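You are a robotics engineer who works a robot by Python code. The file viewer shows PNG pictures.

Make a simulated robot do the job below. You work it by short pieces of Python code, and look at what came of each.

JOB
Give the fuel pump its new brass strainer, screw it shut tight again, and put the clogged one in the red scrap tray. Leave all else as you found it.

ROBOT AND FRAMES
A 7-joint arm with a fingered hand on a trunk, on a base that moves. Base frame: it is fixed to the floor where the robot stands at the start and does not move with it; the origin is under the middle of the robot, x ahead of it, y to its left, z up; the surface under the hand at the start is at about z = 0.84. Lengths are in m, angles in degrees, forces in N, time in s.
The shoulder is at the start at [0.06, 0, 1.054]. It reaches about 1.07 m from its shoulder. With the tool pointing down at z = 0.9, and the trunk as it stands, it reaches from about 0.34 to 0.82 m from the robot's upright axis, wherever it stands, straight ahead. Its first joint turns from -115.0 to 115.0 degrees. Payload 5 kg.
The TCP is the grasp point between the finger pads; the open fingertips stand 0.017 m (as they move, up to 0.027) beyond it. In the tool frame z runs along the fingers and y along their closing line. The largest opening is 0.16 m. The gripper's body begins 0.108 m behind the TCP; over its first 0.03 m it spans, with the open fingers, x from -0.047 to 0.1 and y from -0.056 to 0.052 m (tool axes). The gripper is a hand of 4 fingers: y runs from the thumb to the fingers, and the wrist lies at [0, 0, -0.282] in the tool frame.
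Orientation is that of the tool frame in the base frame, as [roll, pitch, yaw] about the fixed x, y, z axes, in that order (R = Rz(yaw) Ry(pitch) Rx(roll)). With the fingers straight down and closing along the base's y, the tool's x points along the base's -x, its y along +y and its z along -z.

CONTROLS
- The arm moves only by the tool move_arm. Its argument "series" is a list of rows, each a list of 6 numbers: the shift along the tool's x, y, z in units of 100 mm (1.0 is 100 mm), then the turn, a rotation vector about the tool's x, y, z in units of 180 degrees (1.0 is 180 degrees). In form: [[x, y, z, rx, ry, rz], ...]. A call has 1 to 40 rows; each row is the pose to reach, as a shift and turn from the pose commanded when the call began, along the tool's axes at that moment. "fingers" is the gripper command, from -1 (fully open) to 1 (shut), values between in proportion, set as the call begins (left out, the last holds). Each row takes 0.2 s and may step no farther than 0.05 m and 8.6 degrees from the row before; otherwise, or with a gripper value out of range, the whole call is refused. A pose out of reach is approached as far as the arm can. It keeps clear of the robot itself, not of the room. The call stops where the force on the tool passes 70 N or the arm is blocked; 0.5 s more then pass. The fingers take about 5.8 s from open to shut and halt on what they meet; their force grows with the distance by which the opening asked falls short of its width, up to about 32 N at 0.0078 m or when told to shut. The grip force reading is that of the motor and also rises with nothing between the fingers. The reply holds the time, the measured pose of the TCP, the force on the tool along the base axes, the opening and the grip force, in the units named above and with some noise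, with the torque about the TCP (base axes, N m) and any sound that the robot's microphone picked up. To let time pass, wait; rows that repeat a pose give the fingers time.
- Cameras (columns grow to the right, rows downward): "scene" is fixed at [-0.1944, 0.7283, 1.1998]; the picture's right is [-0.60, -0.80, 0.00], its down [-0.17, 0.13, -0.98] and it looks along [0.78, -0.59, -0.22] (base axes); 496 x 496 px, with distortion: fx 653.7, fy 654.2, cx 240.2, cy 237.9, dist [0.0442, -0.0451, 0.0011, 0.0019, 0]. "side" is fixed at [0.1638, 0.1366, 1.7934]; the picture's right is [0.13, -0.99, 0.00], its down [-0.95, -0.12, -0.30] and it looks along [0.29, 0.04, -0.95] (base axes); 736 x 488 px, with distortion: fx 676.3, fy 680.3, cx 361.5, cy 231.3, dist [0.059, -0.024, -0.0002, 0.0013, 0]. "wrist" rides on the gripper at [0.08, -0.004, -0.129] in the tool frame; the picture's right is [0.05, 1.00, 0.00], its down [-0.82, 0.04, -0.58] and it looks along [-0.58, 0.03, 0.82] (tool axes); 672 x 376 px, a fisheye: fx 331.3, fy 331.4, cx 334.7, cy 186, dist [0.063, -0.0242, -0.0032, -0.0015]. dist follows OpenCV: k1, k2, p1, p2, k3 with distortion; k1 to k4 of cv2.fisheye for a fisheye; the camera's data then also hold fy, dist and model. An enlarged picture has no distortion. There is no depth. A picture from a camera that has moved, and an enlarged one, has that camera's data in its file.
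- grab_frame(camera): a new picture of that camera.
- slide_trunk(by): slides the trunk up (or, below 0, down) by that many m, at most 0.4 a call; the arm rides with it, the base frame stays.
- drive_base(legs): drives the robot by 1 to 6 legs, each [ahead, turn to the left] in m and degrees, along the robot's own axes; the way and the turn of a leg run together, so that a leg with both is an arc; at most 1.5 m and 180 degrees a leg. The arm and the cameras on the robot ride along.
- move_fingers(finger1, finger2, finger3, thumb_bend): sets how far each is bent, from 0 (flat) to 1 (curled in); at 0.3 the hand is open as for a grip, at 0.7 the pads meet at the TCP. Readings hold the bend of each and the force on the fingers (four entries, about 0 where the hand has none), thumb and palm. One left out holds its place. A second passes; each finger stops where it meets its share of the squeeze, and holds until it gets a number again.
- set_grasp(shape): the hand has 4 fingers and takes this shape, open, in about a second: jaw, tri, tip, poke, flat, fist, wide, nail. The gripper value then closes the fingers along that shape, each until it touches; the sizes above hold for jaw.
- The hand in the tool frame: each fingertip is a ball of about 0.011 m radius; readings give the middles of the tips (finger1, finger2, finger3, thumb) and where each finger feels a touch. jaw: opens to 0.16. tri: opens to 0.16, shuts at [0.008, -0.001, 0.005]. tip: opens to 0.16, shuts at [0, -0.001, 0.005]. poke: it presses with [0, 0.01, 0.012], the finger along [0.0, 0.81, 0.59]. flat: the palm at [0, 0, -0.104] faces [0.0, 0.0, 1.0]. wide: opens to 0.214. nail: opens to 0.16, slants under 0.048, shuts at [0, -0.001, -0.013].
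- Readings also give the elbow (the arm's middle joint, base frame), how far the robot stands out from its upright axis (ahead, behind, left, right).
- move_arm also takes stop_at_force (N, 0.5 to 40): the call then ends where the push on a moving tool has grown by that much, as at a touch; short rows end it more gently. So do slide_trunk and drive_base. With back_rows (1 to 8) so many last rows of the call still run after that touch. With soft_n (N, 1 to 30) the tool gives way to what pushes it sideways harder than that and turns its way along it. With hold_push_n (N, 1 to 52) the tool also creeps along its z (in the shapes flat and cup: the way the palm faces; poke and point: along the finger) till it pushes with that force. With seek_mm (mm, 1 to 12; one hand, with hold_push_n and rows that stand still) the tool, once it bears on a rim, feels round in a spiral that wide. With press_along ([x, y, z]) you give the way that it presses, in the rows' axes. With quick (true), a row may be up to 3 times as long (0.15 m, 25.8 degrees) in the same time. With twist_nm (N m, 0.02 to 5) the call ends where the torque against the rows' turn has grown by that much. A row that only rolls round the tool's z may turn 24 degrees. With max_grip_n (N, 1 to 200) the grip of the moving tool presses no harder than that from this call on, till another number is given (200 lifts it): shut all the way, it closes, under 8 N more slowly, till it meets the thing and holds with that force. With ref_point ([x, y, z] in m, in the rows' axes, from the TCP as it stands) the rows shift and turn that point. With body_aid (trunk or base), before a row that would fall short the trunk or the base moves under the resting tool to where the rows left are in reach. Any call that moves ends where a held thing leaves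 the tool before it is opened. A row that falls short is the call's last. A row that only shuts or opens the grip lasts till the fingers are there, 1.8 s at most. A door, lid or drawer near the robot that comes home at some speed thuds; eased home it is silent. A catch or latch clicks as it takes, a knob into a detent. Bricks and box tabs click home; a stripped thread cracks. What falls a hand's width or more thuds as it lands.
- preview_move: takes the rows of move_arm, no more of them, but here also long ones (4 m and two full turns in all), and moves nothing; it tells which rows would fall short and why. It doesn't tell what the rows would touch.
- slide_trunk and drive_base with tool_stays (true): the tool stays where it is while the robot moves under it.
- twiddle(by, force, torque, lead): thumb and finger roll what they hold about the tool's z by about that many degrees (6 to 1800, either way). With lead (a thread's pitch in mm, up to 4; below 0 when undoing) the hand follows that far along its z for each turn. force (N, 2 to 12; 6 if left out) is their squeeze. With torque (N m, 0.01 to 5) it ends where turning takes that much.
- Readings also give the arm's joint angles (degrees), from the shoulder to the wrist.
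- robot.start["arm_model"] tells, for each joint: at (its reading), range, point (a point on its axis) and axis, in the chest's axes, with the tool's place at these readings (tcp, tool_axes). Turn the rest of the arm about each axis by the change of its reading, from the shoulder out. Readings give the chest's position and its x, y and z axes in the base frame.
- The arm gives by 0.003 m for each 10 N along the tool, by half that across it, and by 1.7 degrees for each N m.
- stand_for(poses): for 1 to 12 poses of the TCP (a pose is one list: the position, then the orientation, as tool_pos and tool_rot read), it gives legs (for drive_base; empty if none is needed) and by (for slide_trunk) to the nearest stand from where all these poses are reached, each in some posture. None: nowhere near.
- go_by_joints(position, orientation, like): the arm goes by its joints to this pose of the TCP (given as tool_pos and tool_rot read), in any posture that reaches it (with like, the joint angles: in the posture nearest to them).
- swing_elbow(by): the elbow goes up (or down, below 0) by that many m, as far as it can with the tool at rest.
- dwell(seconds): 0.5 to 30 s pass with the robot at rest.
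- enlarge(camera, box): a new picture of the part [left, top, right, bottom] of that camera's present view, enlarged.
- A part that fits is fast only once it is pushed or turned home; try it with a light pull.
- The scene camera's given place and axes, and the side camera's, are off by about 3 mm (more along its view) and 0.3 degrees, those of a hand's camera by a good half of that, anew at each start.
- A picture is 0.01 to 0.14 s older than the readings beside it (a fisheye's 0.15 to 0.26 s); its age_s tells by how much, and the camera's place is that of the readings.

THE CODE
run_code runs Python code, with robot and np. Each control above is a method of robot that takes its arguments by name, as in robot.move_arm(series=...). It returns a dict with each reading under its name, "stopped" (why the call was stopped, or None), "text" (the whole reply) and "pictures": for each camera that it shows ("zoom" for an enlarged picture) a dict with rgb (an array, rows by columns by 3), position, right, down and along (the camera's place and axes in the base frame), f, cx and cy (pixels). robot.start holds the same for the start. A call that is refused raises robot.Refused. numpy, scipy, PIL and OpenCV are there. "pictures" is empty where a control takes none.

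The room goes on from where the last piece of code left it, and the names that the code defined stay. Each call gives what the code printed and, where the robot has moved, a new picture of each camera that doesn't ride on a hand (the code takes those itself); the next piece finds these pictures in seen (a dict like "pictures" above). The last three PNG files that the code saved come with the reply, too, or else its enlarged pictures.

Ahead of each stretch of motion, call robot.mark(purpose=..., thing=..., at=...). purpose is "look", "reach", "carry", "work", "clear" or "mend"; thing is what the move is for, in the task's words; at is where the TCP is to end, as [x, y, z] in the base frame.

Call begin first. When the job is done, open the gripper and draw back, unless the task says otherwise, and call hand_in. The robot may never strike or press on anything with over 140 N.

Request:
begin()

```text
The code runs in /workdir/runs/start0.
t: 0.0
tool_pos: [0.4786, -0.0527, 1.1229]
tool_rot: [180.0, -0.1, -179.9]
contact_force: [-0.7, 0.6, 0.8]
wrist_torque: [-0.02, 0.0, -0.02]
opening: 0.16
finger_force: 0.0
shape: jaw
bend: [0.3, 0.3, 0.3, 0.3]
finger forces: [0.0, 0.1, 0.1, 0.0, 0.1, 0.1]
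fingertips: [[0.0299, 0.0903, 0.0072], [0.0004, 0.0896, 0.0067], [-0.03, 0.09, 0.0076], [0.0002, -0.092, 0.0039]]
joint angles: [18.5, -1.5, 11.1, 102.7, -28.0, 94.2, -125.7]
elbow: [0.0886, -0.0028, 1.4421]
trunk travel left (down, up): [-0.663, 0.327]
robot x, y, heading: [-0.003, -0.0037, 0.1]
stands out: [0.545, 0.302, 0.345, 0.345]
chest position: [-0.0001, 0.0013, 1.0545]
chest axes: [[1.0, 0.0, 0.0], [0.0, 1.0, 0.0], [0.0, 0.0, 1.0]]
at 0 s; pictures: scene, side
```

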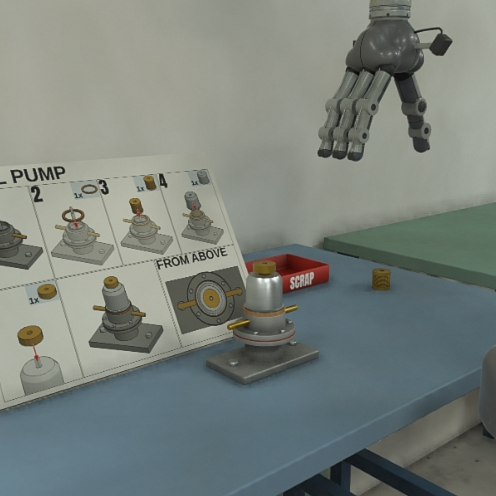

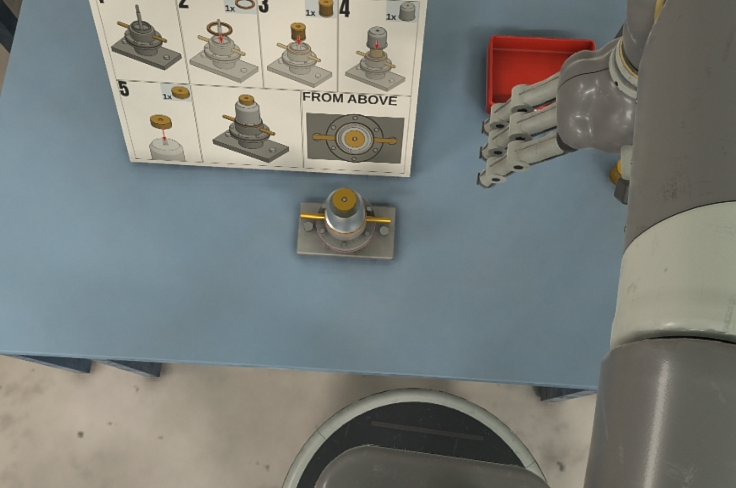

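```python
from PIL import Image
import cv2
print(robot.start.keys())
print(robot.start['arm_model'])
def save(p,name,scale=1):
    im=Image.fromarray(np.asarray(p['rgb']).astype(np.uint8))
    if scale!=1: im=im.resize((int(im.width*scale),int(im.height*scale)),Image.LANCZOS)
    im.save(name)
z1=robot.enlarge(camera='scene',box=[0,150,260,410])['pictures']['zoom']; save(z1,'a.png')
z2=robot.enlarge(camera='scene',box=[200,250,330,390])['pictures']['zoom']; save(z2,'b.png')
z3=robot.enlarge(camera='side',box=[90,0,430,180])['pictures']['zoom']; save(z3,'c.png')
print({k:v for k,v in z2.items() if k!='rgb'}, z2['rgb'].shape)
print({k:v for k,v in robot.start['pictures']['side'].items() if k!='rgb'})
```

```text
dict_keys(['stopped', 'text', 't', 'tool_pos', 'tool_rot', 'contact_force', 'wrist_torque', 'opening', 'finger_force', 'shape', 'bend', 'finger forces', 'fingertips', 'joint angles', 'elbow', 'trunk travel left (down, up)', 'robot x, y, heading', 'stands out', 'chest position', 'chest axes', 'pictures', 'arm_model'])
{'at': [18.48, -1.52, 11.11, 102.74, -28.0, 94.22, -125.72], 'range': [[-112.0, 112.0], [-18.0, 155.0], [-147.0, 147.0], [2.0, 147.0], [-164.0, 164.0], [-164.0, 164.0], [-172.0, 172.0]], 'point': [[0.06, 0.0, -0.0999], [0.06, 0.0, 0.0001], [0.057, 0.0009, 0.1161], [0.0894, -0.0019, 0.3878], [0.2194, -0.0186, 0.4021], [0.4794, -0.0525, 0.35], [0.4794, -0.0525, 0.28]], 'axis': [[0.0, 0.0, -1.0], [0.3169, 0.9485, 0.0], [-0.0253, 0.0084, 0.9996], [0.1283, 0.9917, -0.0051], [0.9726, -0.1268, -0.195], [0.5057, 0.703, -0.5002], [0.0, 0.0001, -1.0]], 'slides': [False, False, False, False, False, False, False], 'tcp': [0.4794, -0.0525, 0.0682], 'tool_axes': [[-1.0, 0.0002, 0.0], [0.0002, 1.0, 0.0001], [0.0, 0.0001, -1.0]]}
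{'position': array([-0.1944,  0.7283,  1.1998]), 'right': array([-0.6023, -0.7983,  0.    ]), 'down': array([-0.1727,  0.1303, -0.9763]), 'along': array([ 0.7794, -0.588 , -0.2163]), 'f': 2325.5, 'cx': 159.9, 'cy': -43.1, 'age_s': 0.069} (496, 496, 3)
{'position': array([0.1638, 0.1366, 1.7934]), 'right': array([ 0.1289, -0.9917,  0.    ]), 'down': array([-0.947 , -0.1231, -0.2966]), 'along': array([ 0.2941,  0.0382, -0.955 ]), 'f': 676.3, 'cx': 361.5, 'cy': 231.3, 'fy': 680.3, 'dist': array([ 0.059 , -0.024 , -0.0002,  0.0013,  0.    ]), 'model': 'radial', 'age_s': 0.071}
at 0 s; pictures: a.png, b.png, c.png
```

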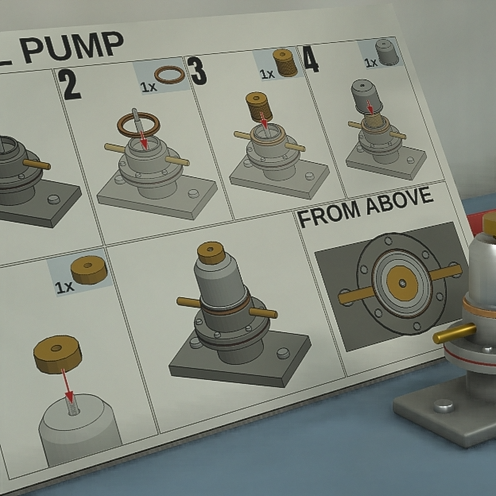

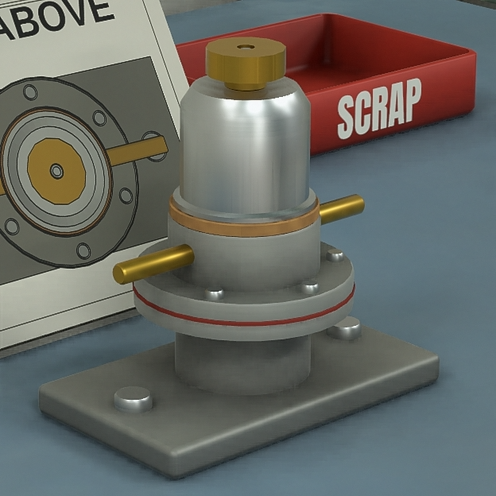

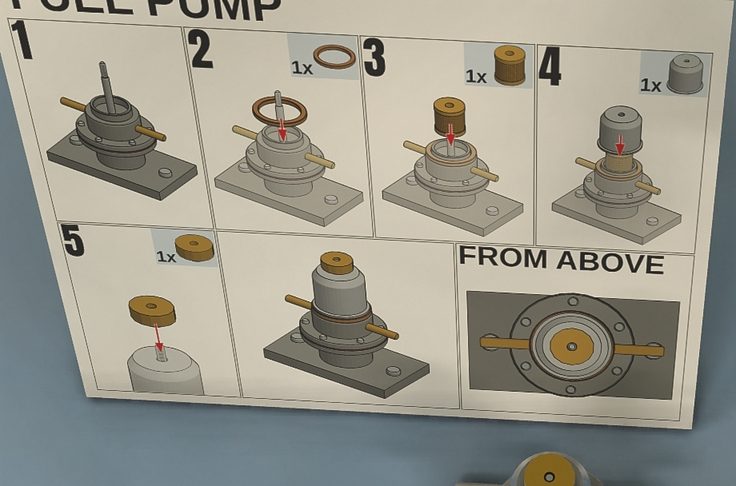

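```python
def zoom(cam,box,name=None):
    z=robot.enlarge(camera=cam,box=box)['pictures']['zoom']
    if name: save(z,name)
    return z
zs1=zoom('side',[284,176,408,258],'a.png')
zs2=zoom('scene',[340,240,423,323],'b.png')
w0=robot.grab_frame(camera='wrist')['pictures']['wrist']; save(w0,'c.png',1.5)
print({k:v for k,v in w0.items() if k!='rgb'})
```

```text
{'position': array([ 0.3985, -0.0561,  1.2507]), 'right': array([-5.180e-02,  9.987e-01, -8.000e-04]), 'down': array([0.8158, 0.0428, 0.5768]), 'along': array([ 0.576 ,  0.0292, -0.8169]), 'f': 331.3, 'cx': 334.7, 'cy': 186.0, 'fy': 331.4, 'dist': array([ 0.063 , -0.0242, -0.0032, -0.0015]), 'model': 'fisheye', 'age_s': 0.168}
at 0 s; pictures: a.png, b.png, c.png
```

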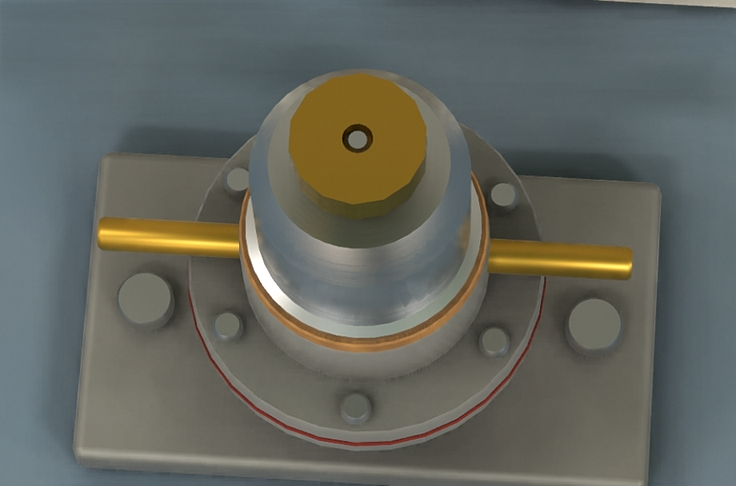

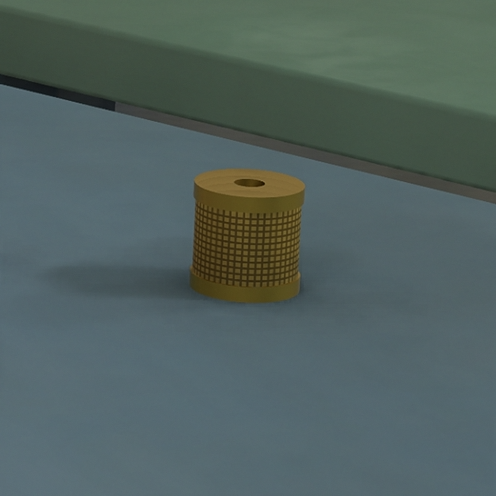

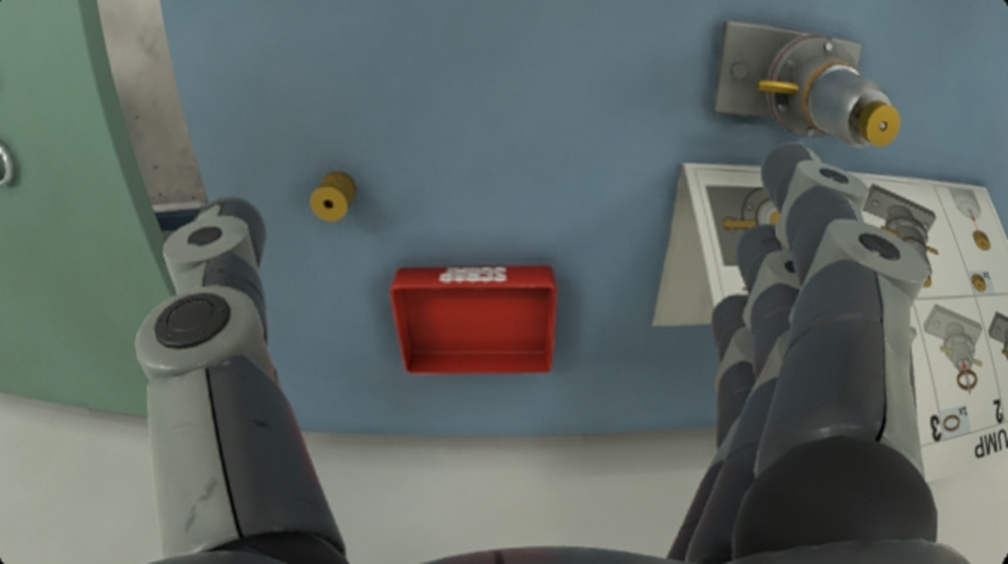

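```python
zoom('side',[98,0,222,82],'a.png')
zoom('side',[200,0,324,82],'b.png')
zoom('side',[295,5,419,87],'c.png')
```

```text
at 0 s; pictures: a.png, b.png, c.png
```

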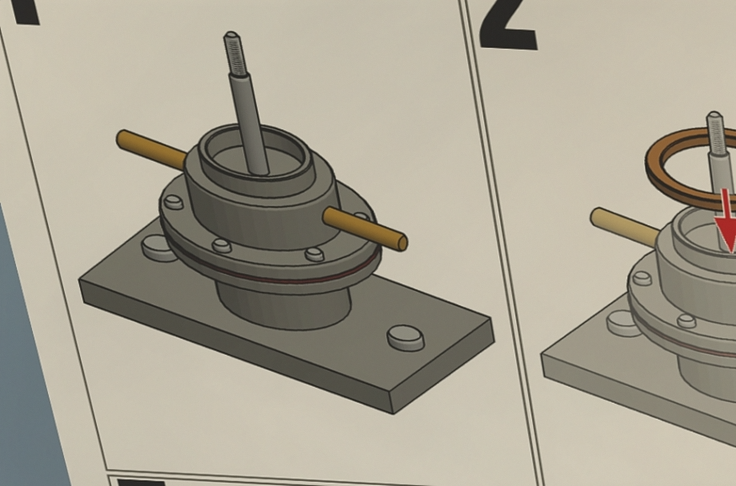

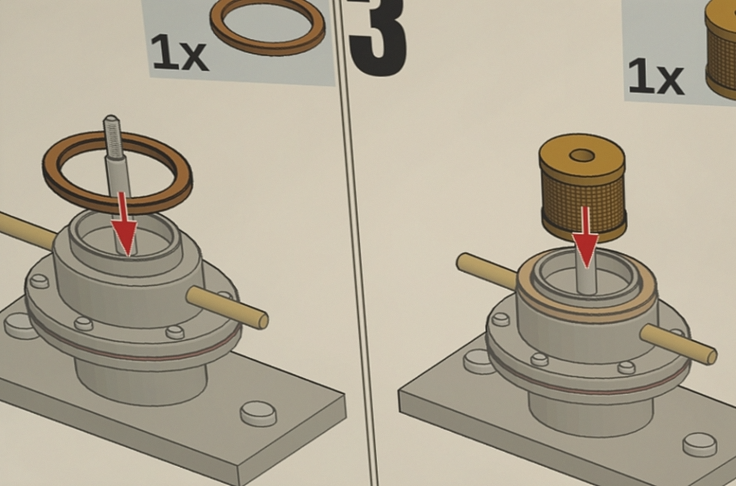

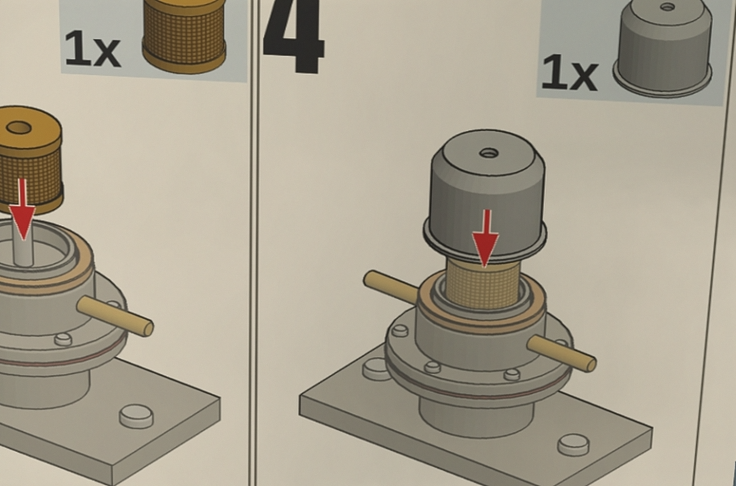

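```python
from scipy.spatial.transform import Rotation as Rot
def ray(p,u,v):
    f=p['f']; fy=p.get('fy',f)
    if 'dist' in p:
        K=np.array([[f,0,p['cx']],[0,fy,p['cy']],[0,0,1.]])
        pt=np.array([[[u,v]]],float)
        if p['model']=='fisheye': x,y=cv2.fisheye.undistortPoints(pt,K,np.array(p['dist'],float))[0,0]
        else: x,y=cv2.undistortPoints(pt,K,np.array(p['dist'],float))[0,0]
    else: x,y=(u-p['cx'])/f,(v-p['cy'])/fy
    d=np.array(p['right'])*x+np.array(p['down'])*y+np.array(p['along'])
    return np.array(p['position'],float),d/np.linalg.norm(d)
def proj(p,X):
    X=np.atleast_2d(X)-np.array(p['position'])
    c=np.stack([X@np.array(p['right']),X@np.array(p['down']),X@np.array(p['along'])],1)
    f=p['f']; fy=p.get('fy',f)
    K=np.array([[f,0,p['cx']],[0,fy,p['cy']],[0,0,1.]])
    if 'dist' in p:
        if p['model']=='fisheye': return cv2.fisheye.projectPoints(c[None],np.zeros(3),np.zeros(3),K,np.array(p['dist'],float))[0].reshape(-1,2)
        return cv2.projectPoints(c,np.zeros(3),np.zeros(3),K,np.array(p['dist'],float))[0].reshape(-1,2)
    return np.stack([f*c[:,0]/c[:,2]+p['cx'],fy*c[:,1]/c[:,2]+p['cy']],1)
def tri(*rays):
    A=np.zeros((3,3));b=np.zeros(3)
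    for o,d in rays:
        M=np.eye(3)-np.outer(d,d);A+=M;b+=M@o
    X=np.linalg.solve(A,b)
    return X,[round(float(np.linalg.norm(np.cross(X-o,d))*1000),2) for o,d in rays]
def onz(p,u,v,z):
    o,d=ray(p,u,v); return o+d*(z-o[2])/d[2]
np.set_printoptions(precision=4,suppress=True)
zw1=zoom('wrist',[470,5,640,100],'a.png')
zw2=zoom('wrist',[165,100,277,163],'b.png')
zs3=zoom('scene',[222,250,305,333],'c.png')
print({k:v for k,v in zw1.items() if k!='rgb'})
print(tri(ray(zs1,357.5,138),ray(z2,246,46.5)))
```

```text
{'position': array([ 0.3985, -0.0561,  1.2507]), 'right': array([-0.0518,  0.9987, -0.0008]), 'down': array([0.8158, 0.0428, 0.5768]), 'along': array([ 0.576 ,  0.0292, -0.8169]), 'f': 661.4, 'cx': -289.2, 'cy': 712.3, 'age_s': 0.168}
(array([0.4547, 0.1972, 0.9797]), [1.0, 1.0])
at 0 s; pictures: a.png, b.png, c.png
```

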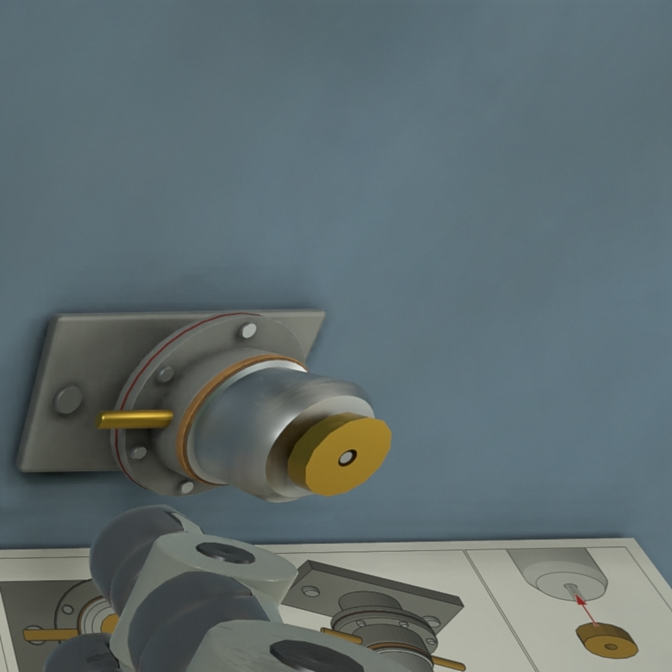

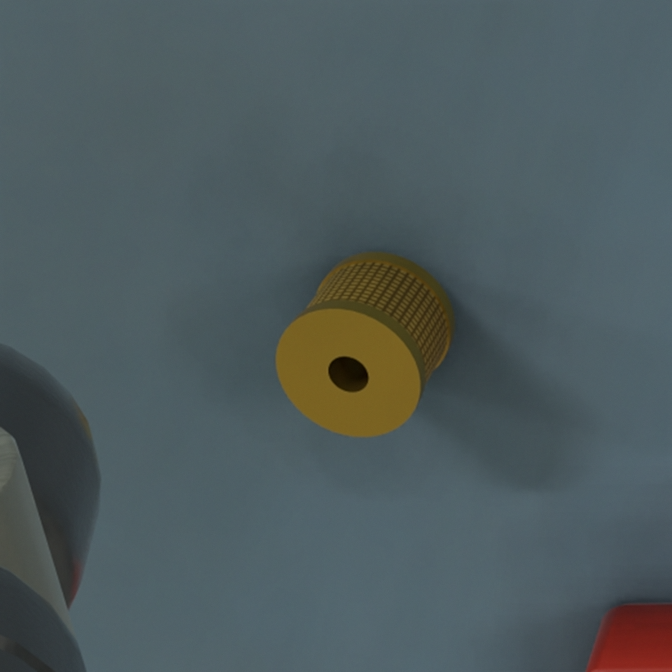

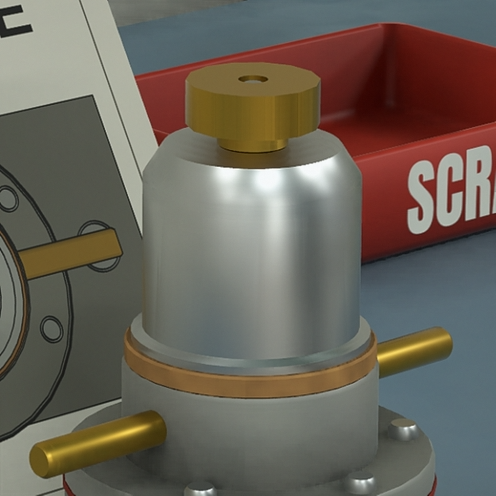

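```python
N3,e=tri(ray(zs1,357.5,138),ray(zs3,253,78),ray(zw1,347.5,457.5));print('nut',N3,e)
print(tri(ray(zs1,357.5,138),ray(zw1,347.5,457.5)))
print(tri(ray(zs3,253,78),ray(zw1,347.5,457.5)))
S,e=tri(ray(zs2,250,182.5),ray(zw2,348.5,374));print('strainer',S,e)
def scale(p,X): return ((np.array(X)-p['position'])@p['along'])/p['f']
s=scale(zs3,N3);print('mm/px',s*1e3,'nut dia',134*s,'collar',69*s,'dome',219*s,'rim',243*s,'gasket',254*s,'body',257*s)
print('nut dia side',137*scale(zs1,N3),'hole',31*scale(zs1,N3),'stud tip',19*scale(zs1,N3))
s2=scale(zs2,S);print('strainer dia',111*s2,'hole',31*s2)
# heights along front-facing line
def height(p,u,v,C,r):
    # z where the ray meets cylinder of radius r about C (front)
    o,d=ray(p,u,v); oc=o[:2]-C[:2]; a=d[:2]@d[:2]; t=-(oc@d[:2])/a - r/np.sqrt(a)
    return (o+d*t)[2]
for nm,u,v,r in [('nut top c',253,78,0),('nut top front',253,94,.0145),('wheel bottom',253,138,.0145),('collar bottom',253,153,.0075),('dome top front',253,168,.0185),('dome shoulder',253,200,.0237),('dome bottom cyl',251,358,.0237),('rim bottom',251,375,.026),('gasket top',251,378,.0275),('gasket bottom',251,394,.0275)]:
    print(nm,height(zs3,u,v,N3,r))
print('strainer top',height(zs2,250,198,S,.016),'bottom',height(zs2,246,303,S,.016))
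# base plate corner
print(tri(ray(zs1,146,298),ray(z2,132,394)), tri(ray(zs1,595,323),ray(z2,343,322),ray(zw1,67,399)))
```

```text
nut [0.4542 0.1975 0.98  ] [1.03, 1.25, 0.54]
(array([0.4534, 0.1964, 0.9811]), [0.0, 0.0])
(array([0.4542, 0.1984, 0.9799]), [0.72, 0.72])
strainer [ 0.5925 -0.1972  0.8746] [0.03, 0.03]
mm/px 0.22128464420332863 nut dia 0.029652142323246037 collar 0.015268640450029675 dome 0.048461337080528966 rim 0.05377216854140886 gasket 0.05620629962764547 body 0.05687015356025546
nut dia side 0.0294968268215426 hole 0.006674464463268763 stud tip 0.0040908008000679515
strainer dia 0.034788722137651586 hole 0.009715769245650442
nut top c 0.9802124082673771
nut top front 0.980414242009389
wheel bottom 0.9704879174557974
collar bottom 0.9651146804250635
dome top front 0.9648379361973143
dome shoulder 0.9591342889452001
dome bottom cyl 0.9232151552404416
rim bottom 0.9201038121126084
gasket top 0.919933990521577
gasket bottom 0.916268980856462
strainer top 0.8738732821586292 bottom 0.8400004003464085
(array([0.4511, 0.2524, 0.8566]), [1.55, 1.55]) (array([0.4581, 0.1423, 0.8565]), [0.83, 1.93, 1.26])
at 0 s; pictures: none, as the robot has not moved
```

```python
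r=robot.grab_frame(camera='side');print(r.keys());print(r['text'])
side0=r['pictures']['side']
sc0=robot.grab_frame(camera='scene')['pictures']['scene']
print('board bottom',onz(side0,130,161,.845),onz(side0,409,176,.845))
print('table edge',onz(side0,0,351,.84),onz(side0,597,386,.84))
print('plate',[onz(side0,u,v,.852) for u,v in [(300,202),(395,207),(393,257),(297,252)]])
zt=zoom('wrist',[240,160,400,260],'a.png')
zt2=zoom('scene',[235,220,340,325],'b.png')
zoom('side',[120,0,160,40],'c.png')
print(robot.stand_for(poses=[[.454,.197,.98,180,0,180],[.454,.197,1.06,180,0,180],[.5925,-.197,.87,180,0,180],[.68,-.07,.88,180,0,180],[.46,.02,.855,180,0,180],[.46,-.08,.855,180,0,180]]))
```

```text
dict_keys(['stopped', 'text', 'taken', 'pictures'])
taken
board bottom [0.5202 0.535  0.845 ] [0.551  0.1148 0.845 ]
table edge [0.2224 0.6479 0.84  ] [ 0.2807 -0.1724  0.84  ]
plate [array([0.4867, 0.2701, 0.852 ]), array([0.497 , 0.1301, 0.852 ]), array([0.4214, 0.1243, 0.852 ]), array([0.4109, 0.2626, 0.852 ])]
{'stopped': None, 'text': 'legs: []\nby: 0.0', 'legs': [], 'by': 0.0, 'pictures': {}}
at 0 s; pictures: scene, side, a.png, b.png, c.png
```

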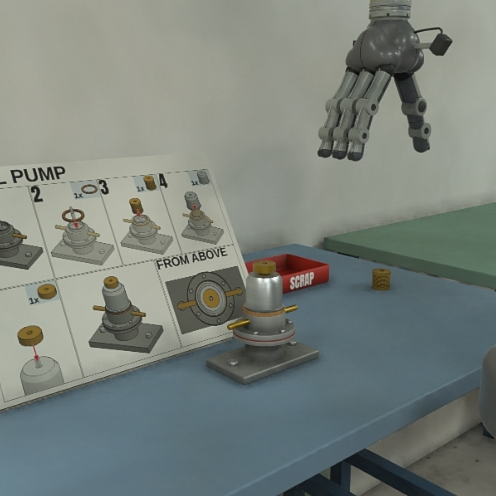

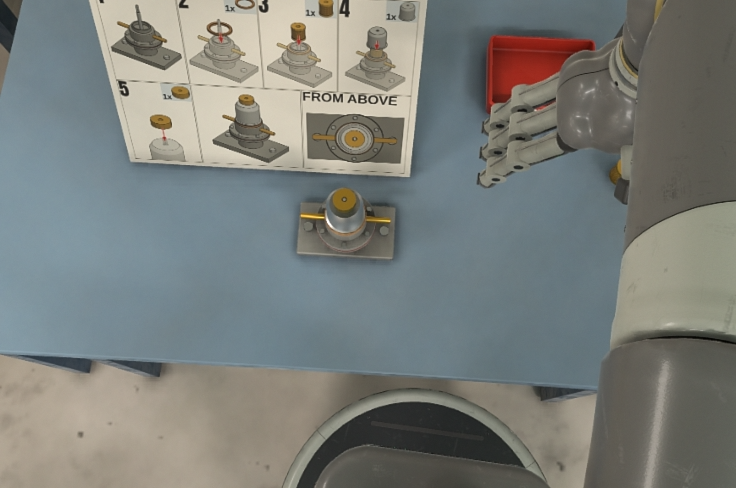

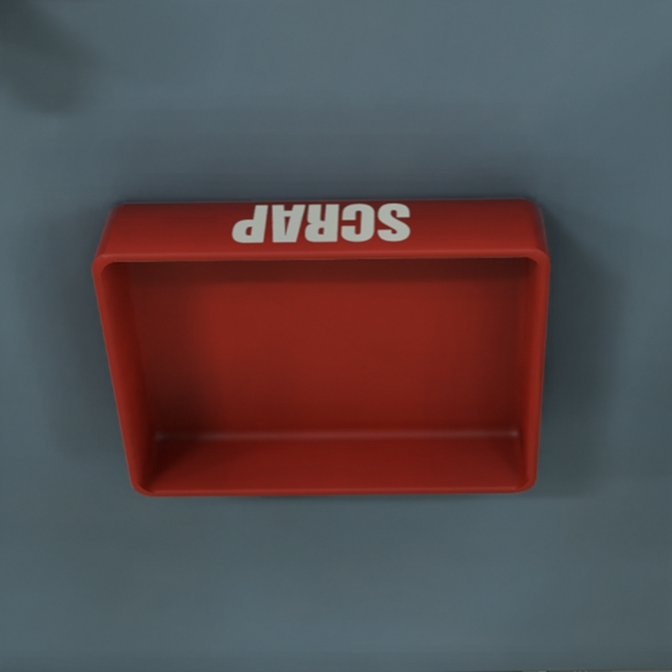

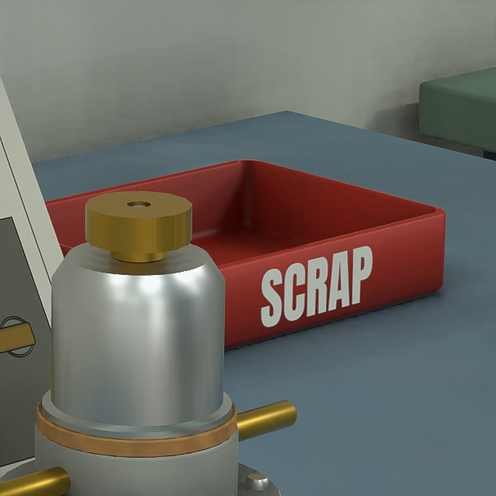

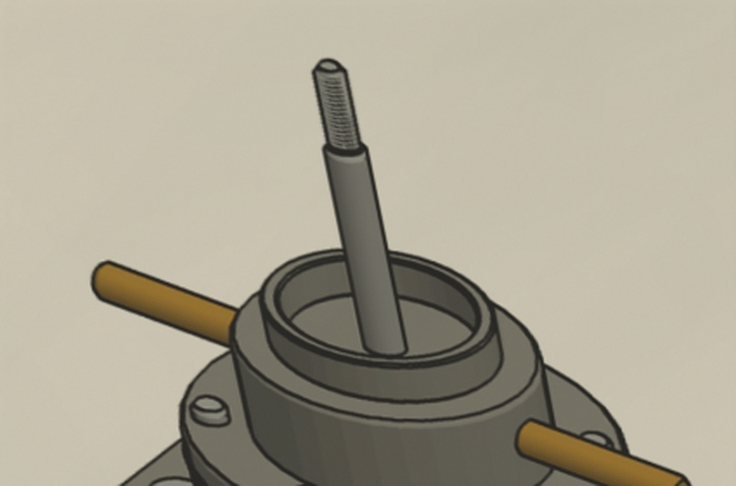

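```python
print('tray near right',tri(ray(zt,95,258),ray(zt2,444,209)))
print('tray far right',tri(ray(zt,134,492),ray(zt2,245,160)))
tc=np.array([onz(zt,u,v,.875) for u,v in [(92,256),(551,251),(534,492),(132,496)]]);print(tc,tc.mean(0))
print('board top right',tri(ray(sc0,213,153),ray(w0,720/1.5,330/1.5)))
o,d=ray(sc0,213,153)
for y in (.115,.125,.135): print(o+d*(y-o[1])/d[1])

def Rm(rpy): return Rot.from_euler('xyz',rpy,degrees=True)
DOWN=Rm([180,0,180])
cmdP=np.array([0.4793,-0.0524,1.1227]); cmdR=DOWN
last=robot.start
def show(r):
    global last
    last=r; print(r['text']); return r
def rows_for(P,Rs):
    out=[]
    for p,R in zip(P,Rs):
        d=cmdR.inv().apply(np.array(p)-cmdP)/0.1
        rv=(cmdR.inv()*R).as_rotvec()/np.pi
        out.append([float(x) for x in (*d,*rv)])
    return out
def path(wps,R=None,step=0.035,blend=0.03,acc=0.012,vend=None):
    # smooth polyline from cmdP through wps, rounded corners, eased speed; returns points and rotations
    pts=[cmdP.copy()]+[np.array(w,float) for w in wps]
    dense=[pts[0]]
    for i in range(1,len(pts)-1):
        a,b,c=pts[i-1],pts[i],pts[i+1]
        bl=blend[i-1] if hasattr(blend,'__len__') else blend
        la=np.linalg.norm(b-a);lc=np.linalg.norm(c-b)
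        ra=min(bl,la*(1 if i==1 else .5));rc=min(bl,lc*(1 if i==len(pts)-2 else .5))
        p0=b+(a-b)/la*ra;p1=b+(c-b)/lc*rc
        for t in np.linspace(0,1,15): dense.append((1-t)**2*p0+2*t*(1-t)*b+t*t*p1)
    dense.append(pts[-1]);dense=np.array(dense)
    s=np.r_[0,np.cumsum(np.linalg.norm(np.diff(dense,axis=0),axis=1))];L=s[-1]
    R=cmdR if R is None else R
    ang=np.degrees((cmdR.inv()*R).magnitude())
    n=1
    while True:
        v=np.minimum(np.minimum(np.arange(1,n+1)*acc,np.arange(n,0,-1)*(vend or acc)),step)
        if v.sum()>=L and v.max()/v.sum()*ang<8: break
        n+=1
    fr=np.cumsum(v)/v.sum()
    P=np.stack([np.interp(fr*L,s,dense[:,k]) for k in range(3)],1)
    rv=(cmdR.inv()*R).as_rotvec()
    return list(P),[cmdR*Rot.from_rotvec(rv*f) for f in fr]
def go(wps,R=None,step=0.035,blend=0.03,acc=0.012,vend=None,hold=0,**kw):
    global cmdP,cmdR
    P,Rs=path(wps,R,step,blend,acc,vend)
    P+= [P[-1]]*hold; Rs+=[Rs[-1]]*hold
    r=robot.move_arm(series=rows_for(P,Rs),**kw)
    if r['stopped'] or 'hold_push_n' in kw or 'soft_n' in kw:
        cmdP=np.array(r['tool_pos'],float); cmdR=Rs[-1]
    else:
        cmdP=P[-1].copy(); cmdR=Rs[-1]
    print('rows',len(P),'stopped',r['stopped'],'err mm',(np.array(r['tool_pos'])-P[-1])*1e3)
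    return show(r)
def fing(op): return float(np.clip(1-2*op/0.16,-1,1))
P,Rs=path([[.4542,.1975,1.06],[.4542,.1975,1.02]])
print(len(P),robot.preview_move(series=rows_for(P,Rs))['text'])
```

```text
tray near right (array([ 0.6792, -0.1466,  0.876 ]), [0.9, 0.9])
tray far right (array([ 0.7956, -0.1406,  0.8742]), [1.24, 1.24])
[[ 0.6782 -0.1483  0.875 ]
 [ 0.6678  0.0097  0.875 ]
 [ 0.785   0.0167  0.875 ]
 [ 0.7956 -0.1419  0.875 ]] [ 0.7317 -0.0659  0.875 ]
board top right (array([0.614 , 0.1218, 1.0681]), [57.08, 57.08])
[0.6927 0.115  1.1036]
[0.6782 0.125  1.1052]
[0.6638 0.135  1.1068]
11 every row is in reach
fingertips at the last pose, as now bent (base frame): [[0.424, 0.287, 1.013], [0.454, 0.287, 1.013], [0.484, 0.287, 1.013], [0.454, 0.105, 1.016]]
at 0 s; pictures: scene, side
```

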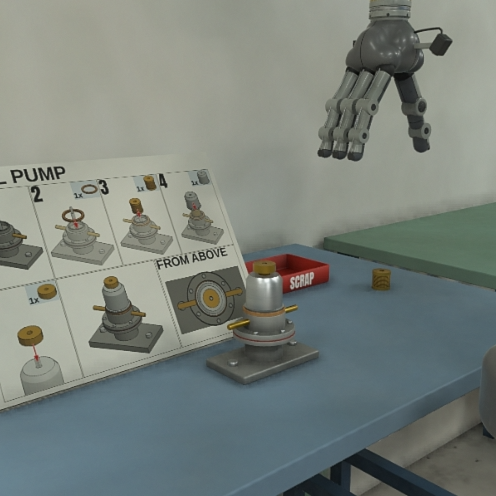

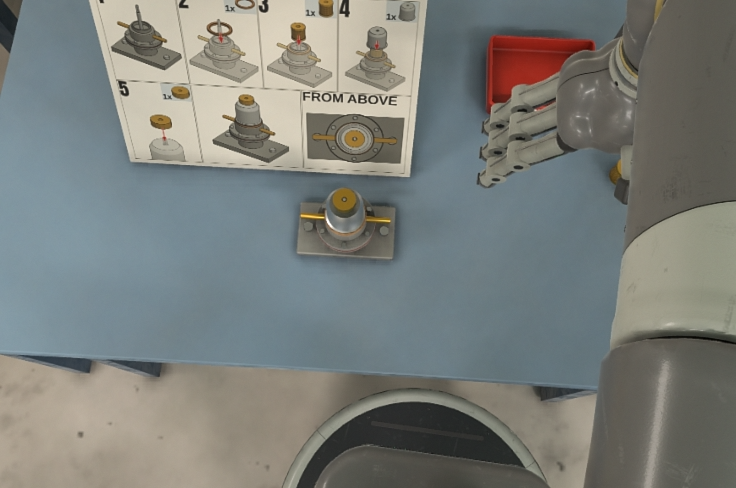

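```python
robot.mark(purpose='reach',thing="fuel pump's thumb nut",at=[.4542,.1975,.98])
show(robot.set_grasp(shape='tip'))
r=go([[.4542,.1975,1.07],[.4542,.1975,1.012]],step=0.02,acc=0.008,blend=0.05,fingers=fing(0.05))
w1=robot.grab_frame(camera='wrist')['pictures']['wrist']; save(w1,'a.png',1.5)
def zoom_at(cam,X,half,name=None):
    p=robot.grab_frame(camera=cam)['pictures'][cam]
    u,v=proj(p,X)[0]
    H,W=p['rgb'].shape[:2]
    hv=half if cam!='side' else half*H/W
    return zoom(cam,[int(max(0,u-half)),int(max(0,v-hv)),int(min(W,u+half)),int(min(H,v+hv))],name)
zw=zoom_at('wrist',N3,60,'b.png')
zc=zoom_at('scene',N3+[0,0,.015],42,'c.png')
print(proj(zw,N3),proj(zc,N3))
```

```text
t: 0.9
tool_pos: [0.4786, -0.0527, 1.1229]
tool_rot: [180.0, -0.1, -179.9]
contact_force: [-0.3, -0.4, -0.2]
wrist_torque: [0.01, 0.0, -0.01]
opening: 0.16
finger_force: 0.0
shape: tip
bend: [0.02, 0.3, 0.02, 0.25]
finger forces: [0.0, 0.0, 0.0, 0.1, 0.0, 0.0]
fingertips: [[0.0298, 0.1235, -0.0132], [0.0004, 0.0896, 0.0067], [-0.0301, 0.1233, -0.0139], [0.0008, -0.0932, 0.0042]]
joint angles: [18.5, -1.5, 11.1, 102.7, -28.0, 94.2, -125.7]
elbow: [0.0886, -0.0028, 1.4421]
trunk travel left (down, up): [-0.663, 0.327]
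robot x, y, heading: [-0.003, -0.0037, 0.1]
stands out: [0.545, 0.302, 0.345, 0.345]
chest position: [-0.0001, 0.0014, 1.0545]
chest axes: [[1.0, 0.0, 0.0], [0.0, 1.0, 0.0], [0.0, 0.0, 1.0]]
rows 17 stopped None err mm [-0.6 -0.5 -0.1]
t: 4.7
tool_pos: [0.4536, 0.197, 1.0119]
tool_rot: [-179.9, -0.2, -179.9]
contact_force: [0.1, 0.0, -0.4]
wrist_torque: [0.01, -0.01, 0.0]
opening: 0.051
finger_force: 0.0
shape: tip
bend: [0.02, 0.58, 0.02, 0.57]
finger forces: [0.0, 0.0, 0.0, 0.0, 0.1, 0.0]
fingertips: [[0.0302, 0.123, -0.0132], [-0.0001, 0.0351, 0.0061], [-0.0304, 0.1235, -0.0127], [-0.0001, -0.0378, 0.0049]]
joint angles: [-0.1, 5.5, 28.0, 112.1, -23.7, 74.5, -81.5]
elbow: [0.1325, 0.0176, 1.4343]
joints allow a turn about the tool's z of: [250.0, -90.0]
trunk travel left (down, up): [-0.663, 0.327]
robot x, y, heading: [-0.003, -0.0037, 0.1]
stands out: [0.508, 0.302, 0.345, 0.345]
chest position: [-0.0, 0.0014, 1.0545]
chest axes: [[1.0, 0.0, -0.0001], [0.0, 1.0, -0.0001], [0.0001, 0.0001, 1.0]]
[[337.4795 347.4271]] [[249.2206 314.2   ]]
at 5 s; pictures: scene, side, a.png, b.png, c.png
```

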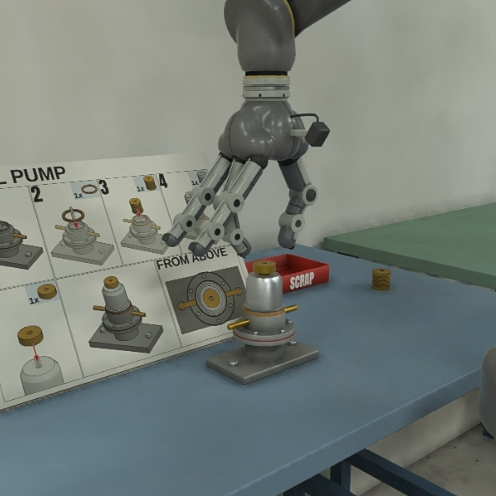

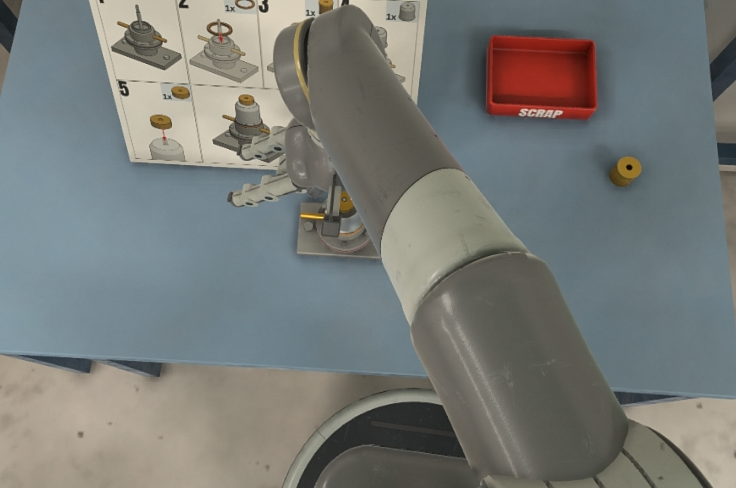

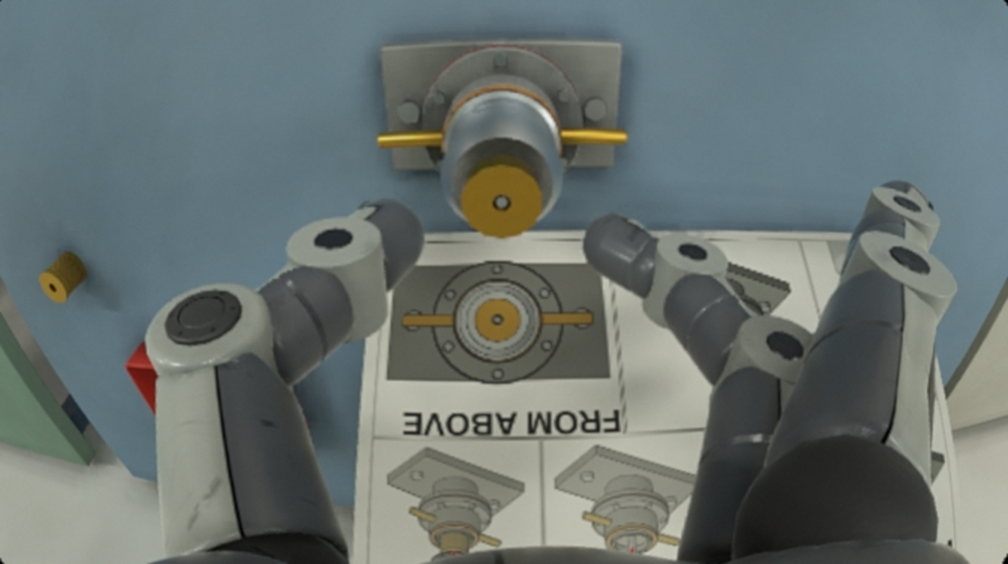

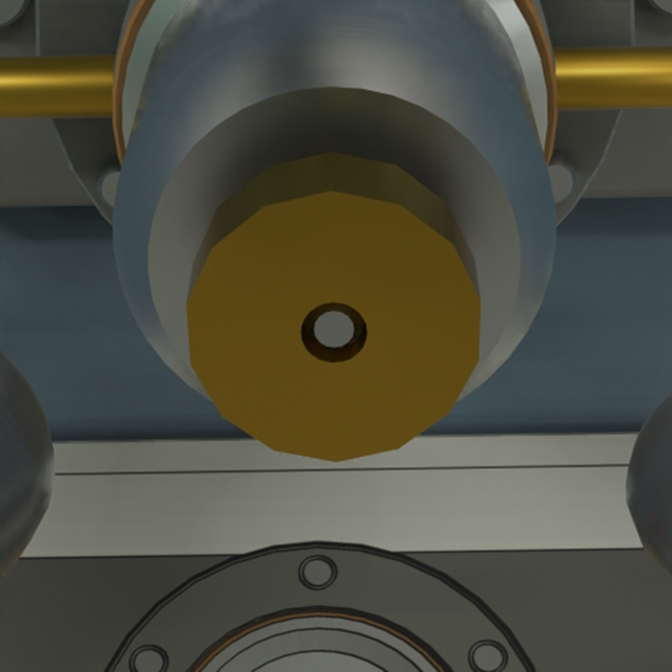

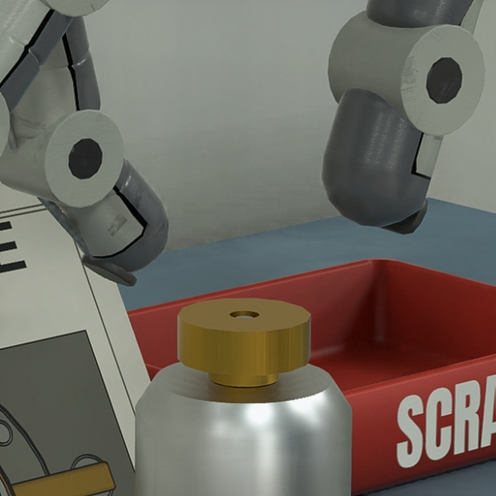

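```python
def tips(r):
    R=Rm(r['tool_rot']); return np.array(r['tool_pos'])+R.apply(np.array(r['fingertips']))
def overlay(p,name,balls=(),circles=(),pts=(),scale=1):
    im=np.ascontiguousarray(np.asarray(p['rgb']).astype(np.uint8))
    if scale!=1: im=cv2.resize(im,None,fx=scale,fy=scale,interpolation=cv2.INTER_CUBIC)
    th=np.linspace(0,2*np.pi,48)
    def dots(X,c):
        for u,v in proj(p,X): cv2.circle(im,(int(round((u+.5)*scale-.5)),int(round((v+.5)*scale-.5))),1,c,-1)
    for C,r in balls:
        d=C-p['position'];d/=np.linalg.norm(d);a=np.cross(d,[0.1,0.2,1]);a/=np.linalg.norm(a);b=np.cross(d,a)
        dots(C+r*(np.outer(np.cos(th),a)+np.outer(np.sin(th),b)),(0,255,0))
    for C,r in circles: dots(np.array(C)+r*np.stack([np.cos(th),np.sin(th),0*th],1),(0,255,255))
    for X in pts: dots(np.array(X)[None],(255,0,255))
    Image.fromarray(im).save(name)
T=tips(last);print(T)
zw_b=zoom_at('wrist',T[[1,3]].mean(0),110)
overlay(zw_b,'a.png',balls=[(T[1],.011),(T[3],.011)],circles=[(N3,.015)],pts=[N3],scale=1.5)
overlay(zc,'b.png',balls=[(T[1],.011),(T[3],.011)],circles=[(N3,.015)],pts=[N3],scale=2)
print(onz(zw,334.3,332.5,.98), tri(ray(zw,334.3,332.5),ray(zw1,347.5,457.5)),tri(ray(zw,334.3,332.5),ray(zc,244,314)))
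print('nut dia',293.5*scale(zw,N3))
zs4=zoom_at('side',S,60,'c.png')
```

```text
[[0.4232 0.32   1.025 ]
 [0.4536 0.2321 1.0057]
 [0.4838 0.3206 1.0243]
 [0.4537 0.1592 1.0071]]
[0.4526 0.1971 0.98  ] (array([0.4532, 0.1972, 0.9799]), [0.53, 0.53]) (array([0.4537, 0.1979, 0.9798]), [1.25, 1.25])
nut dia 0.029173837480287866
at 5 s; pictures: a.png, b.png, c.png
```

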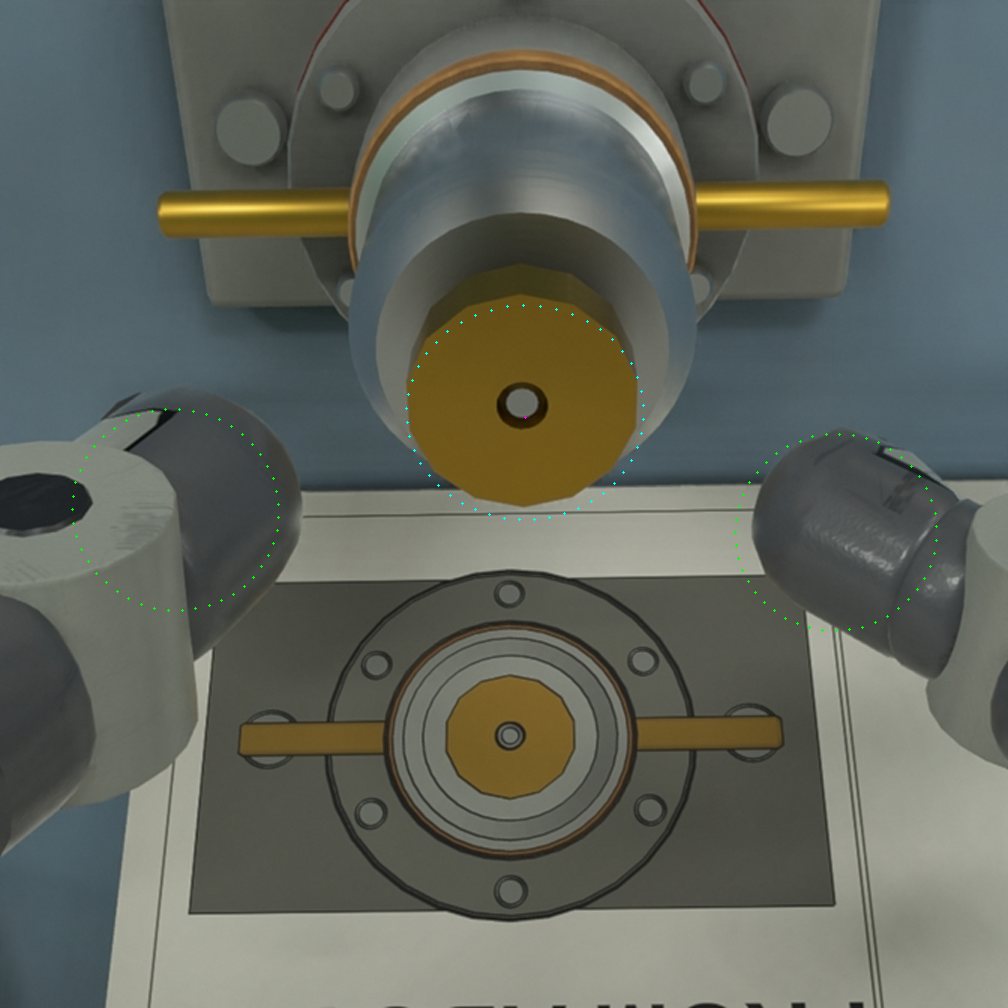

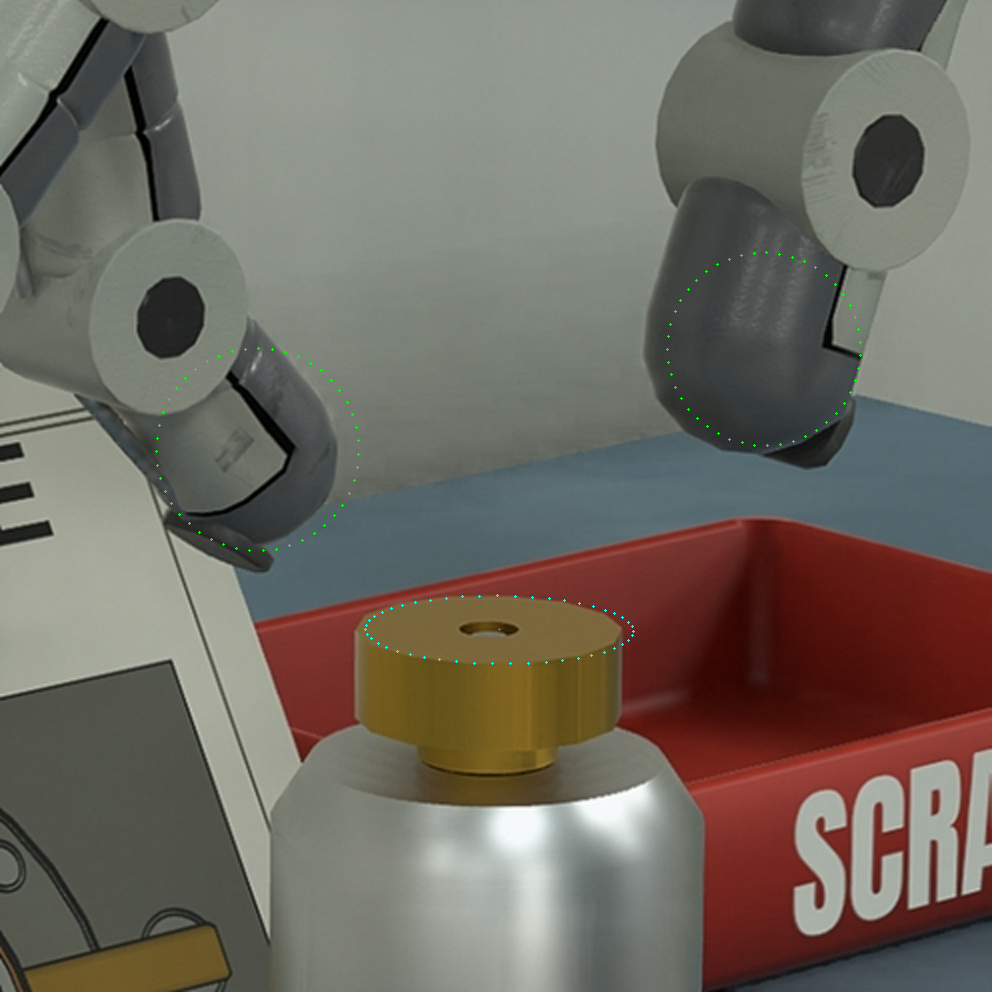

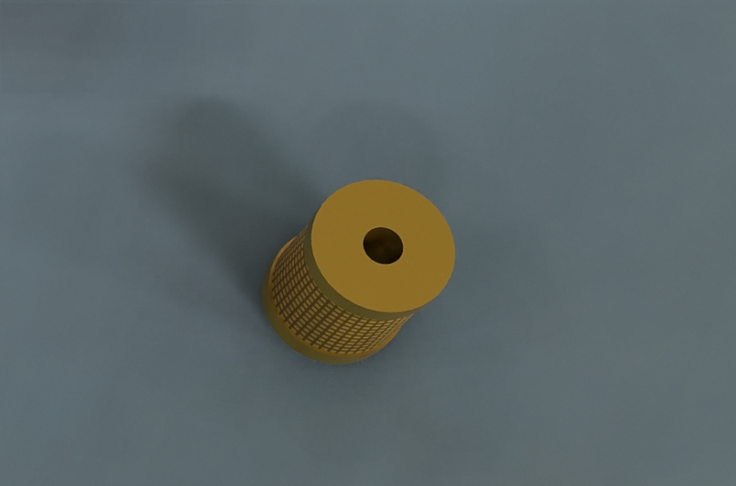

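```python
cmdP=np.array(last['tool_pos'],float)
AX=np.array([.4543,.1967])
robot.mark(purpose='reach',thing="fuel pump's thumb nut",at=[*AX,.9815])
r=go([[*AX,.9815]],step=0.012,acc=0.005,fingers=fing(0.036))
SB=[223,228,307,312]
za=zoom('scene',SB,'a.png')
robot.mark(purpose='work',thing="fuel pump's thumb nut",at=[*AX,.9825])
r=show(robot.twiddle(by=-360,force=10,lead=-1))
zb=zoom('scene',SB,'b.png')
zw=zoom_at('wrist',N3,80,'c.png')
```

```text
rows 5 stopped None err mm [ 0.9  1.  -0.2]
t: 6.2
tool_pos: [0.4552, 0.1977, 0.9813]
tool_rot: [180.0, -0.2, -179.9]
contact_force: [1.0, -0.4, -0.3]
wrist_torque: [-0.03, -0.03, 0.02]
opening: 0.0365
finger_force: 0.1
shape: tip
bend: [0.03, 0.6, 0.03, 0.61]
finger forces: [0.0, 0.0, 0.1, 0.0, 0.0, 0.0]
fingertips: [[0.0305, 0.1217, -0.0122], [0.0003, 0.0306, 0.0068], [-0.0306, 0.1217, -0.0132], [-0.0001, -0.0302, 0.0045]]
joint angles: [-0.6, 7.7, 27.8, 114.5, -23.2, 69.1, -78.6]
elbow: [0.1486, 0.0188, 1.4321]
joints allow a turn about the tool's z of: [250.0, -120.0]
trunk travel left (down, up): [-0.663, 0.327]
robot x, y, heading: [-0.003, -0.0037, 0.1]
stands out: [0.512, 0.302, 0.345, 0.345]
chest position: [-0.0002, 0.0015, 1.0544]
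chest axes: [[1.0, 0.0, 0.0001], [0.0, 1.0, -0.0002], [-0.0001, 0.0002, 1.0]]
t: 59.4
tool_pos: [0.4485, 0.2036, 0.9839]
tool_rot: [179.2, -1.1, -166.8]
contact_force: [0.6, 1.0, 0.8]
mean force: [0.65, 0.38, 0.06]
wrist_torque: [-0.04, 0.02, 0.04]
opening: 0.0564
finger_force: 0.0
shape: tip
bend: [0.02, 0.56, 0.03, 0.56]
finger forces: [0.1, 0.1, 0.0, 0.0, 0.0, 0.0]
fingertips: [[0.0302, 0.1237, -0.0129], [0.0005, 0.0378, 0.0056], [-0.0295, 0.1232, -0.0132], [0.0007, -0.042, 0.0038]]
joint angles: [-2.7, 7.7, 26.0, 113.9, -22.2, 70.6, -92.8]
elbow: [0.1457, 0.0204, 1.4313]
trunk travel left (down, up): [-0.663, 0.327]
robot x, y, heading: [-0.003, -0.0037, 0.1]
stands out: [0.512, 0.302, 0.347, 0.345]
chest position: [-0.0001, 0.0014, 1.0545]
chest axes: [[1.0, 0.0, 0.0], [0.0, 1.0, -0.0001], [0.0, 0.0001, 1.0]]
fingers rolled: -360.0
strokes: 7
at 59 s; pictures: scene, side, a.png, b.png, c.png
```

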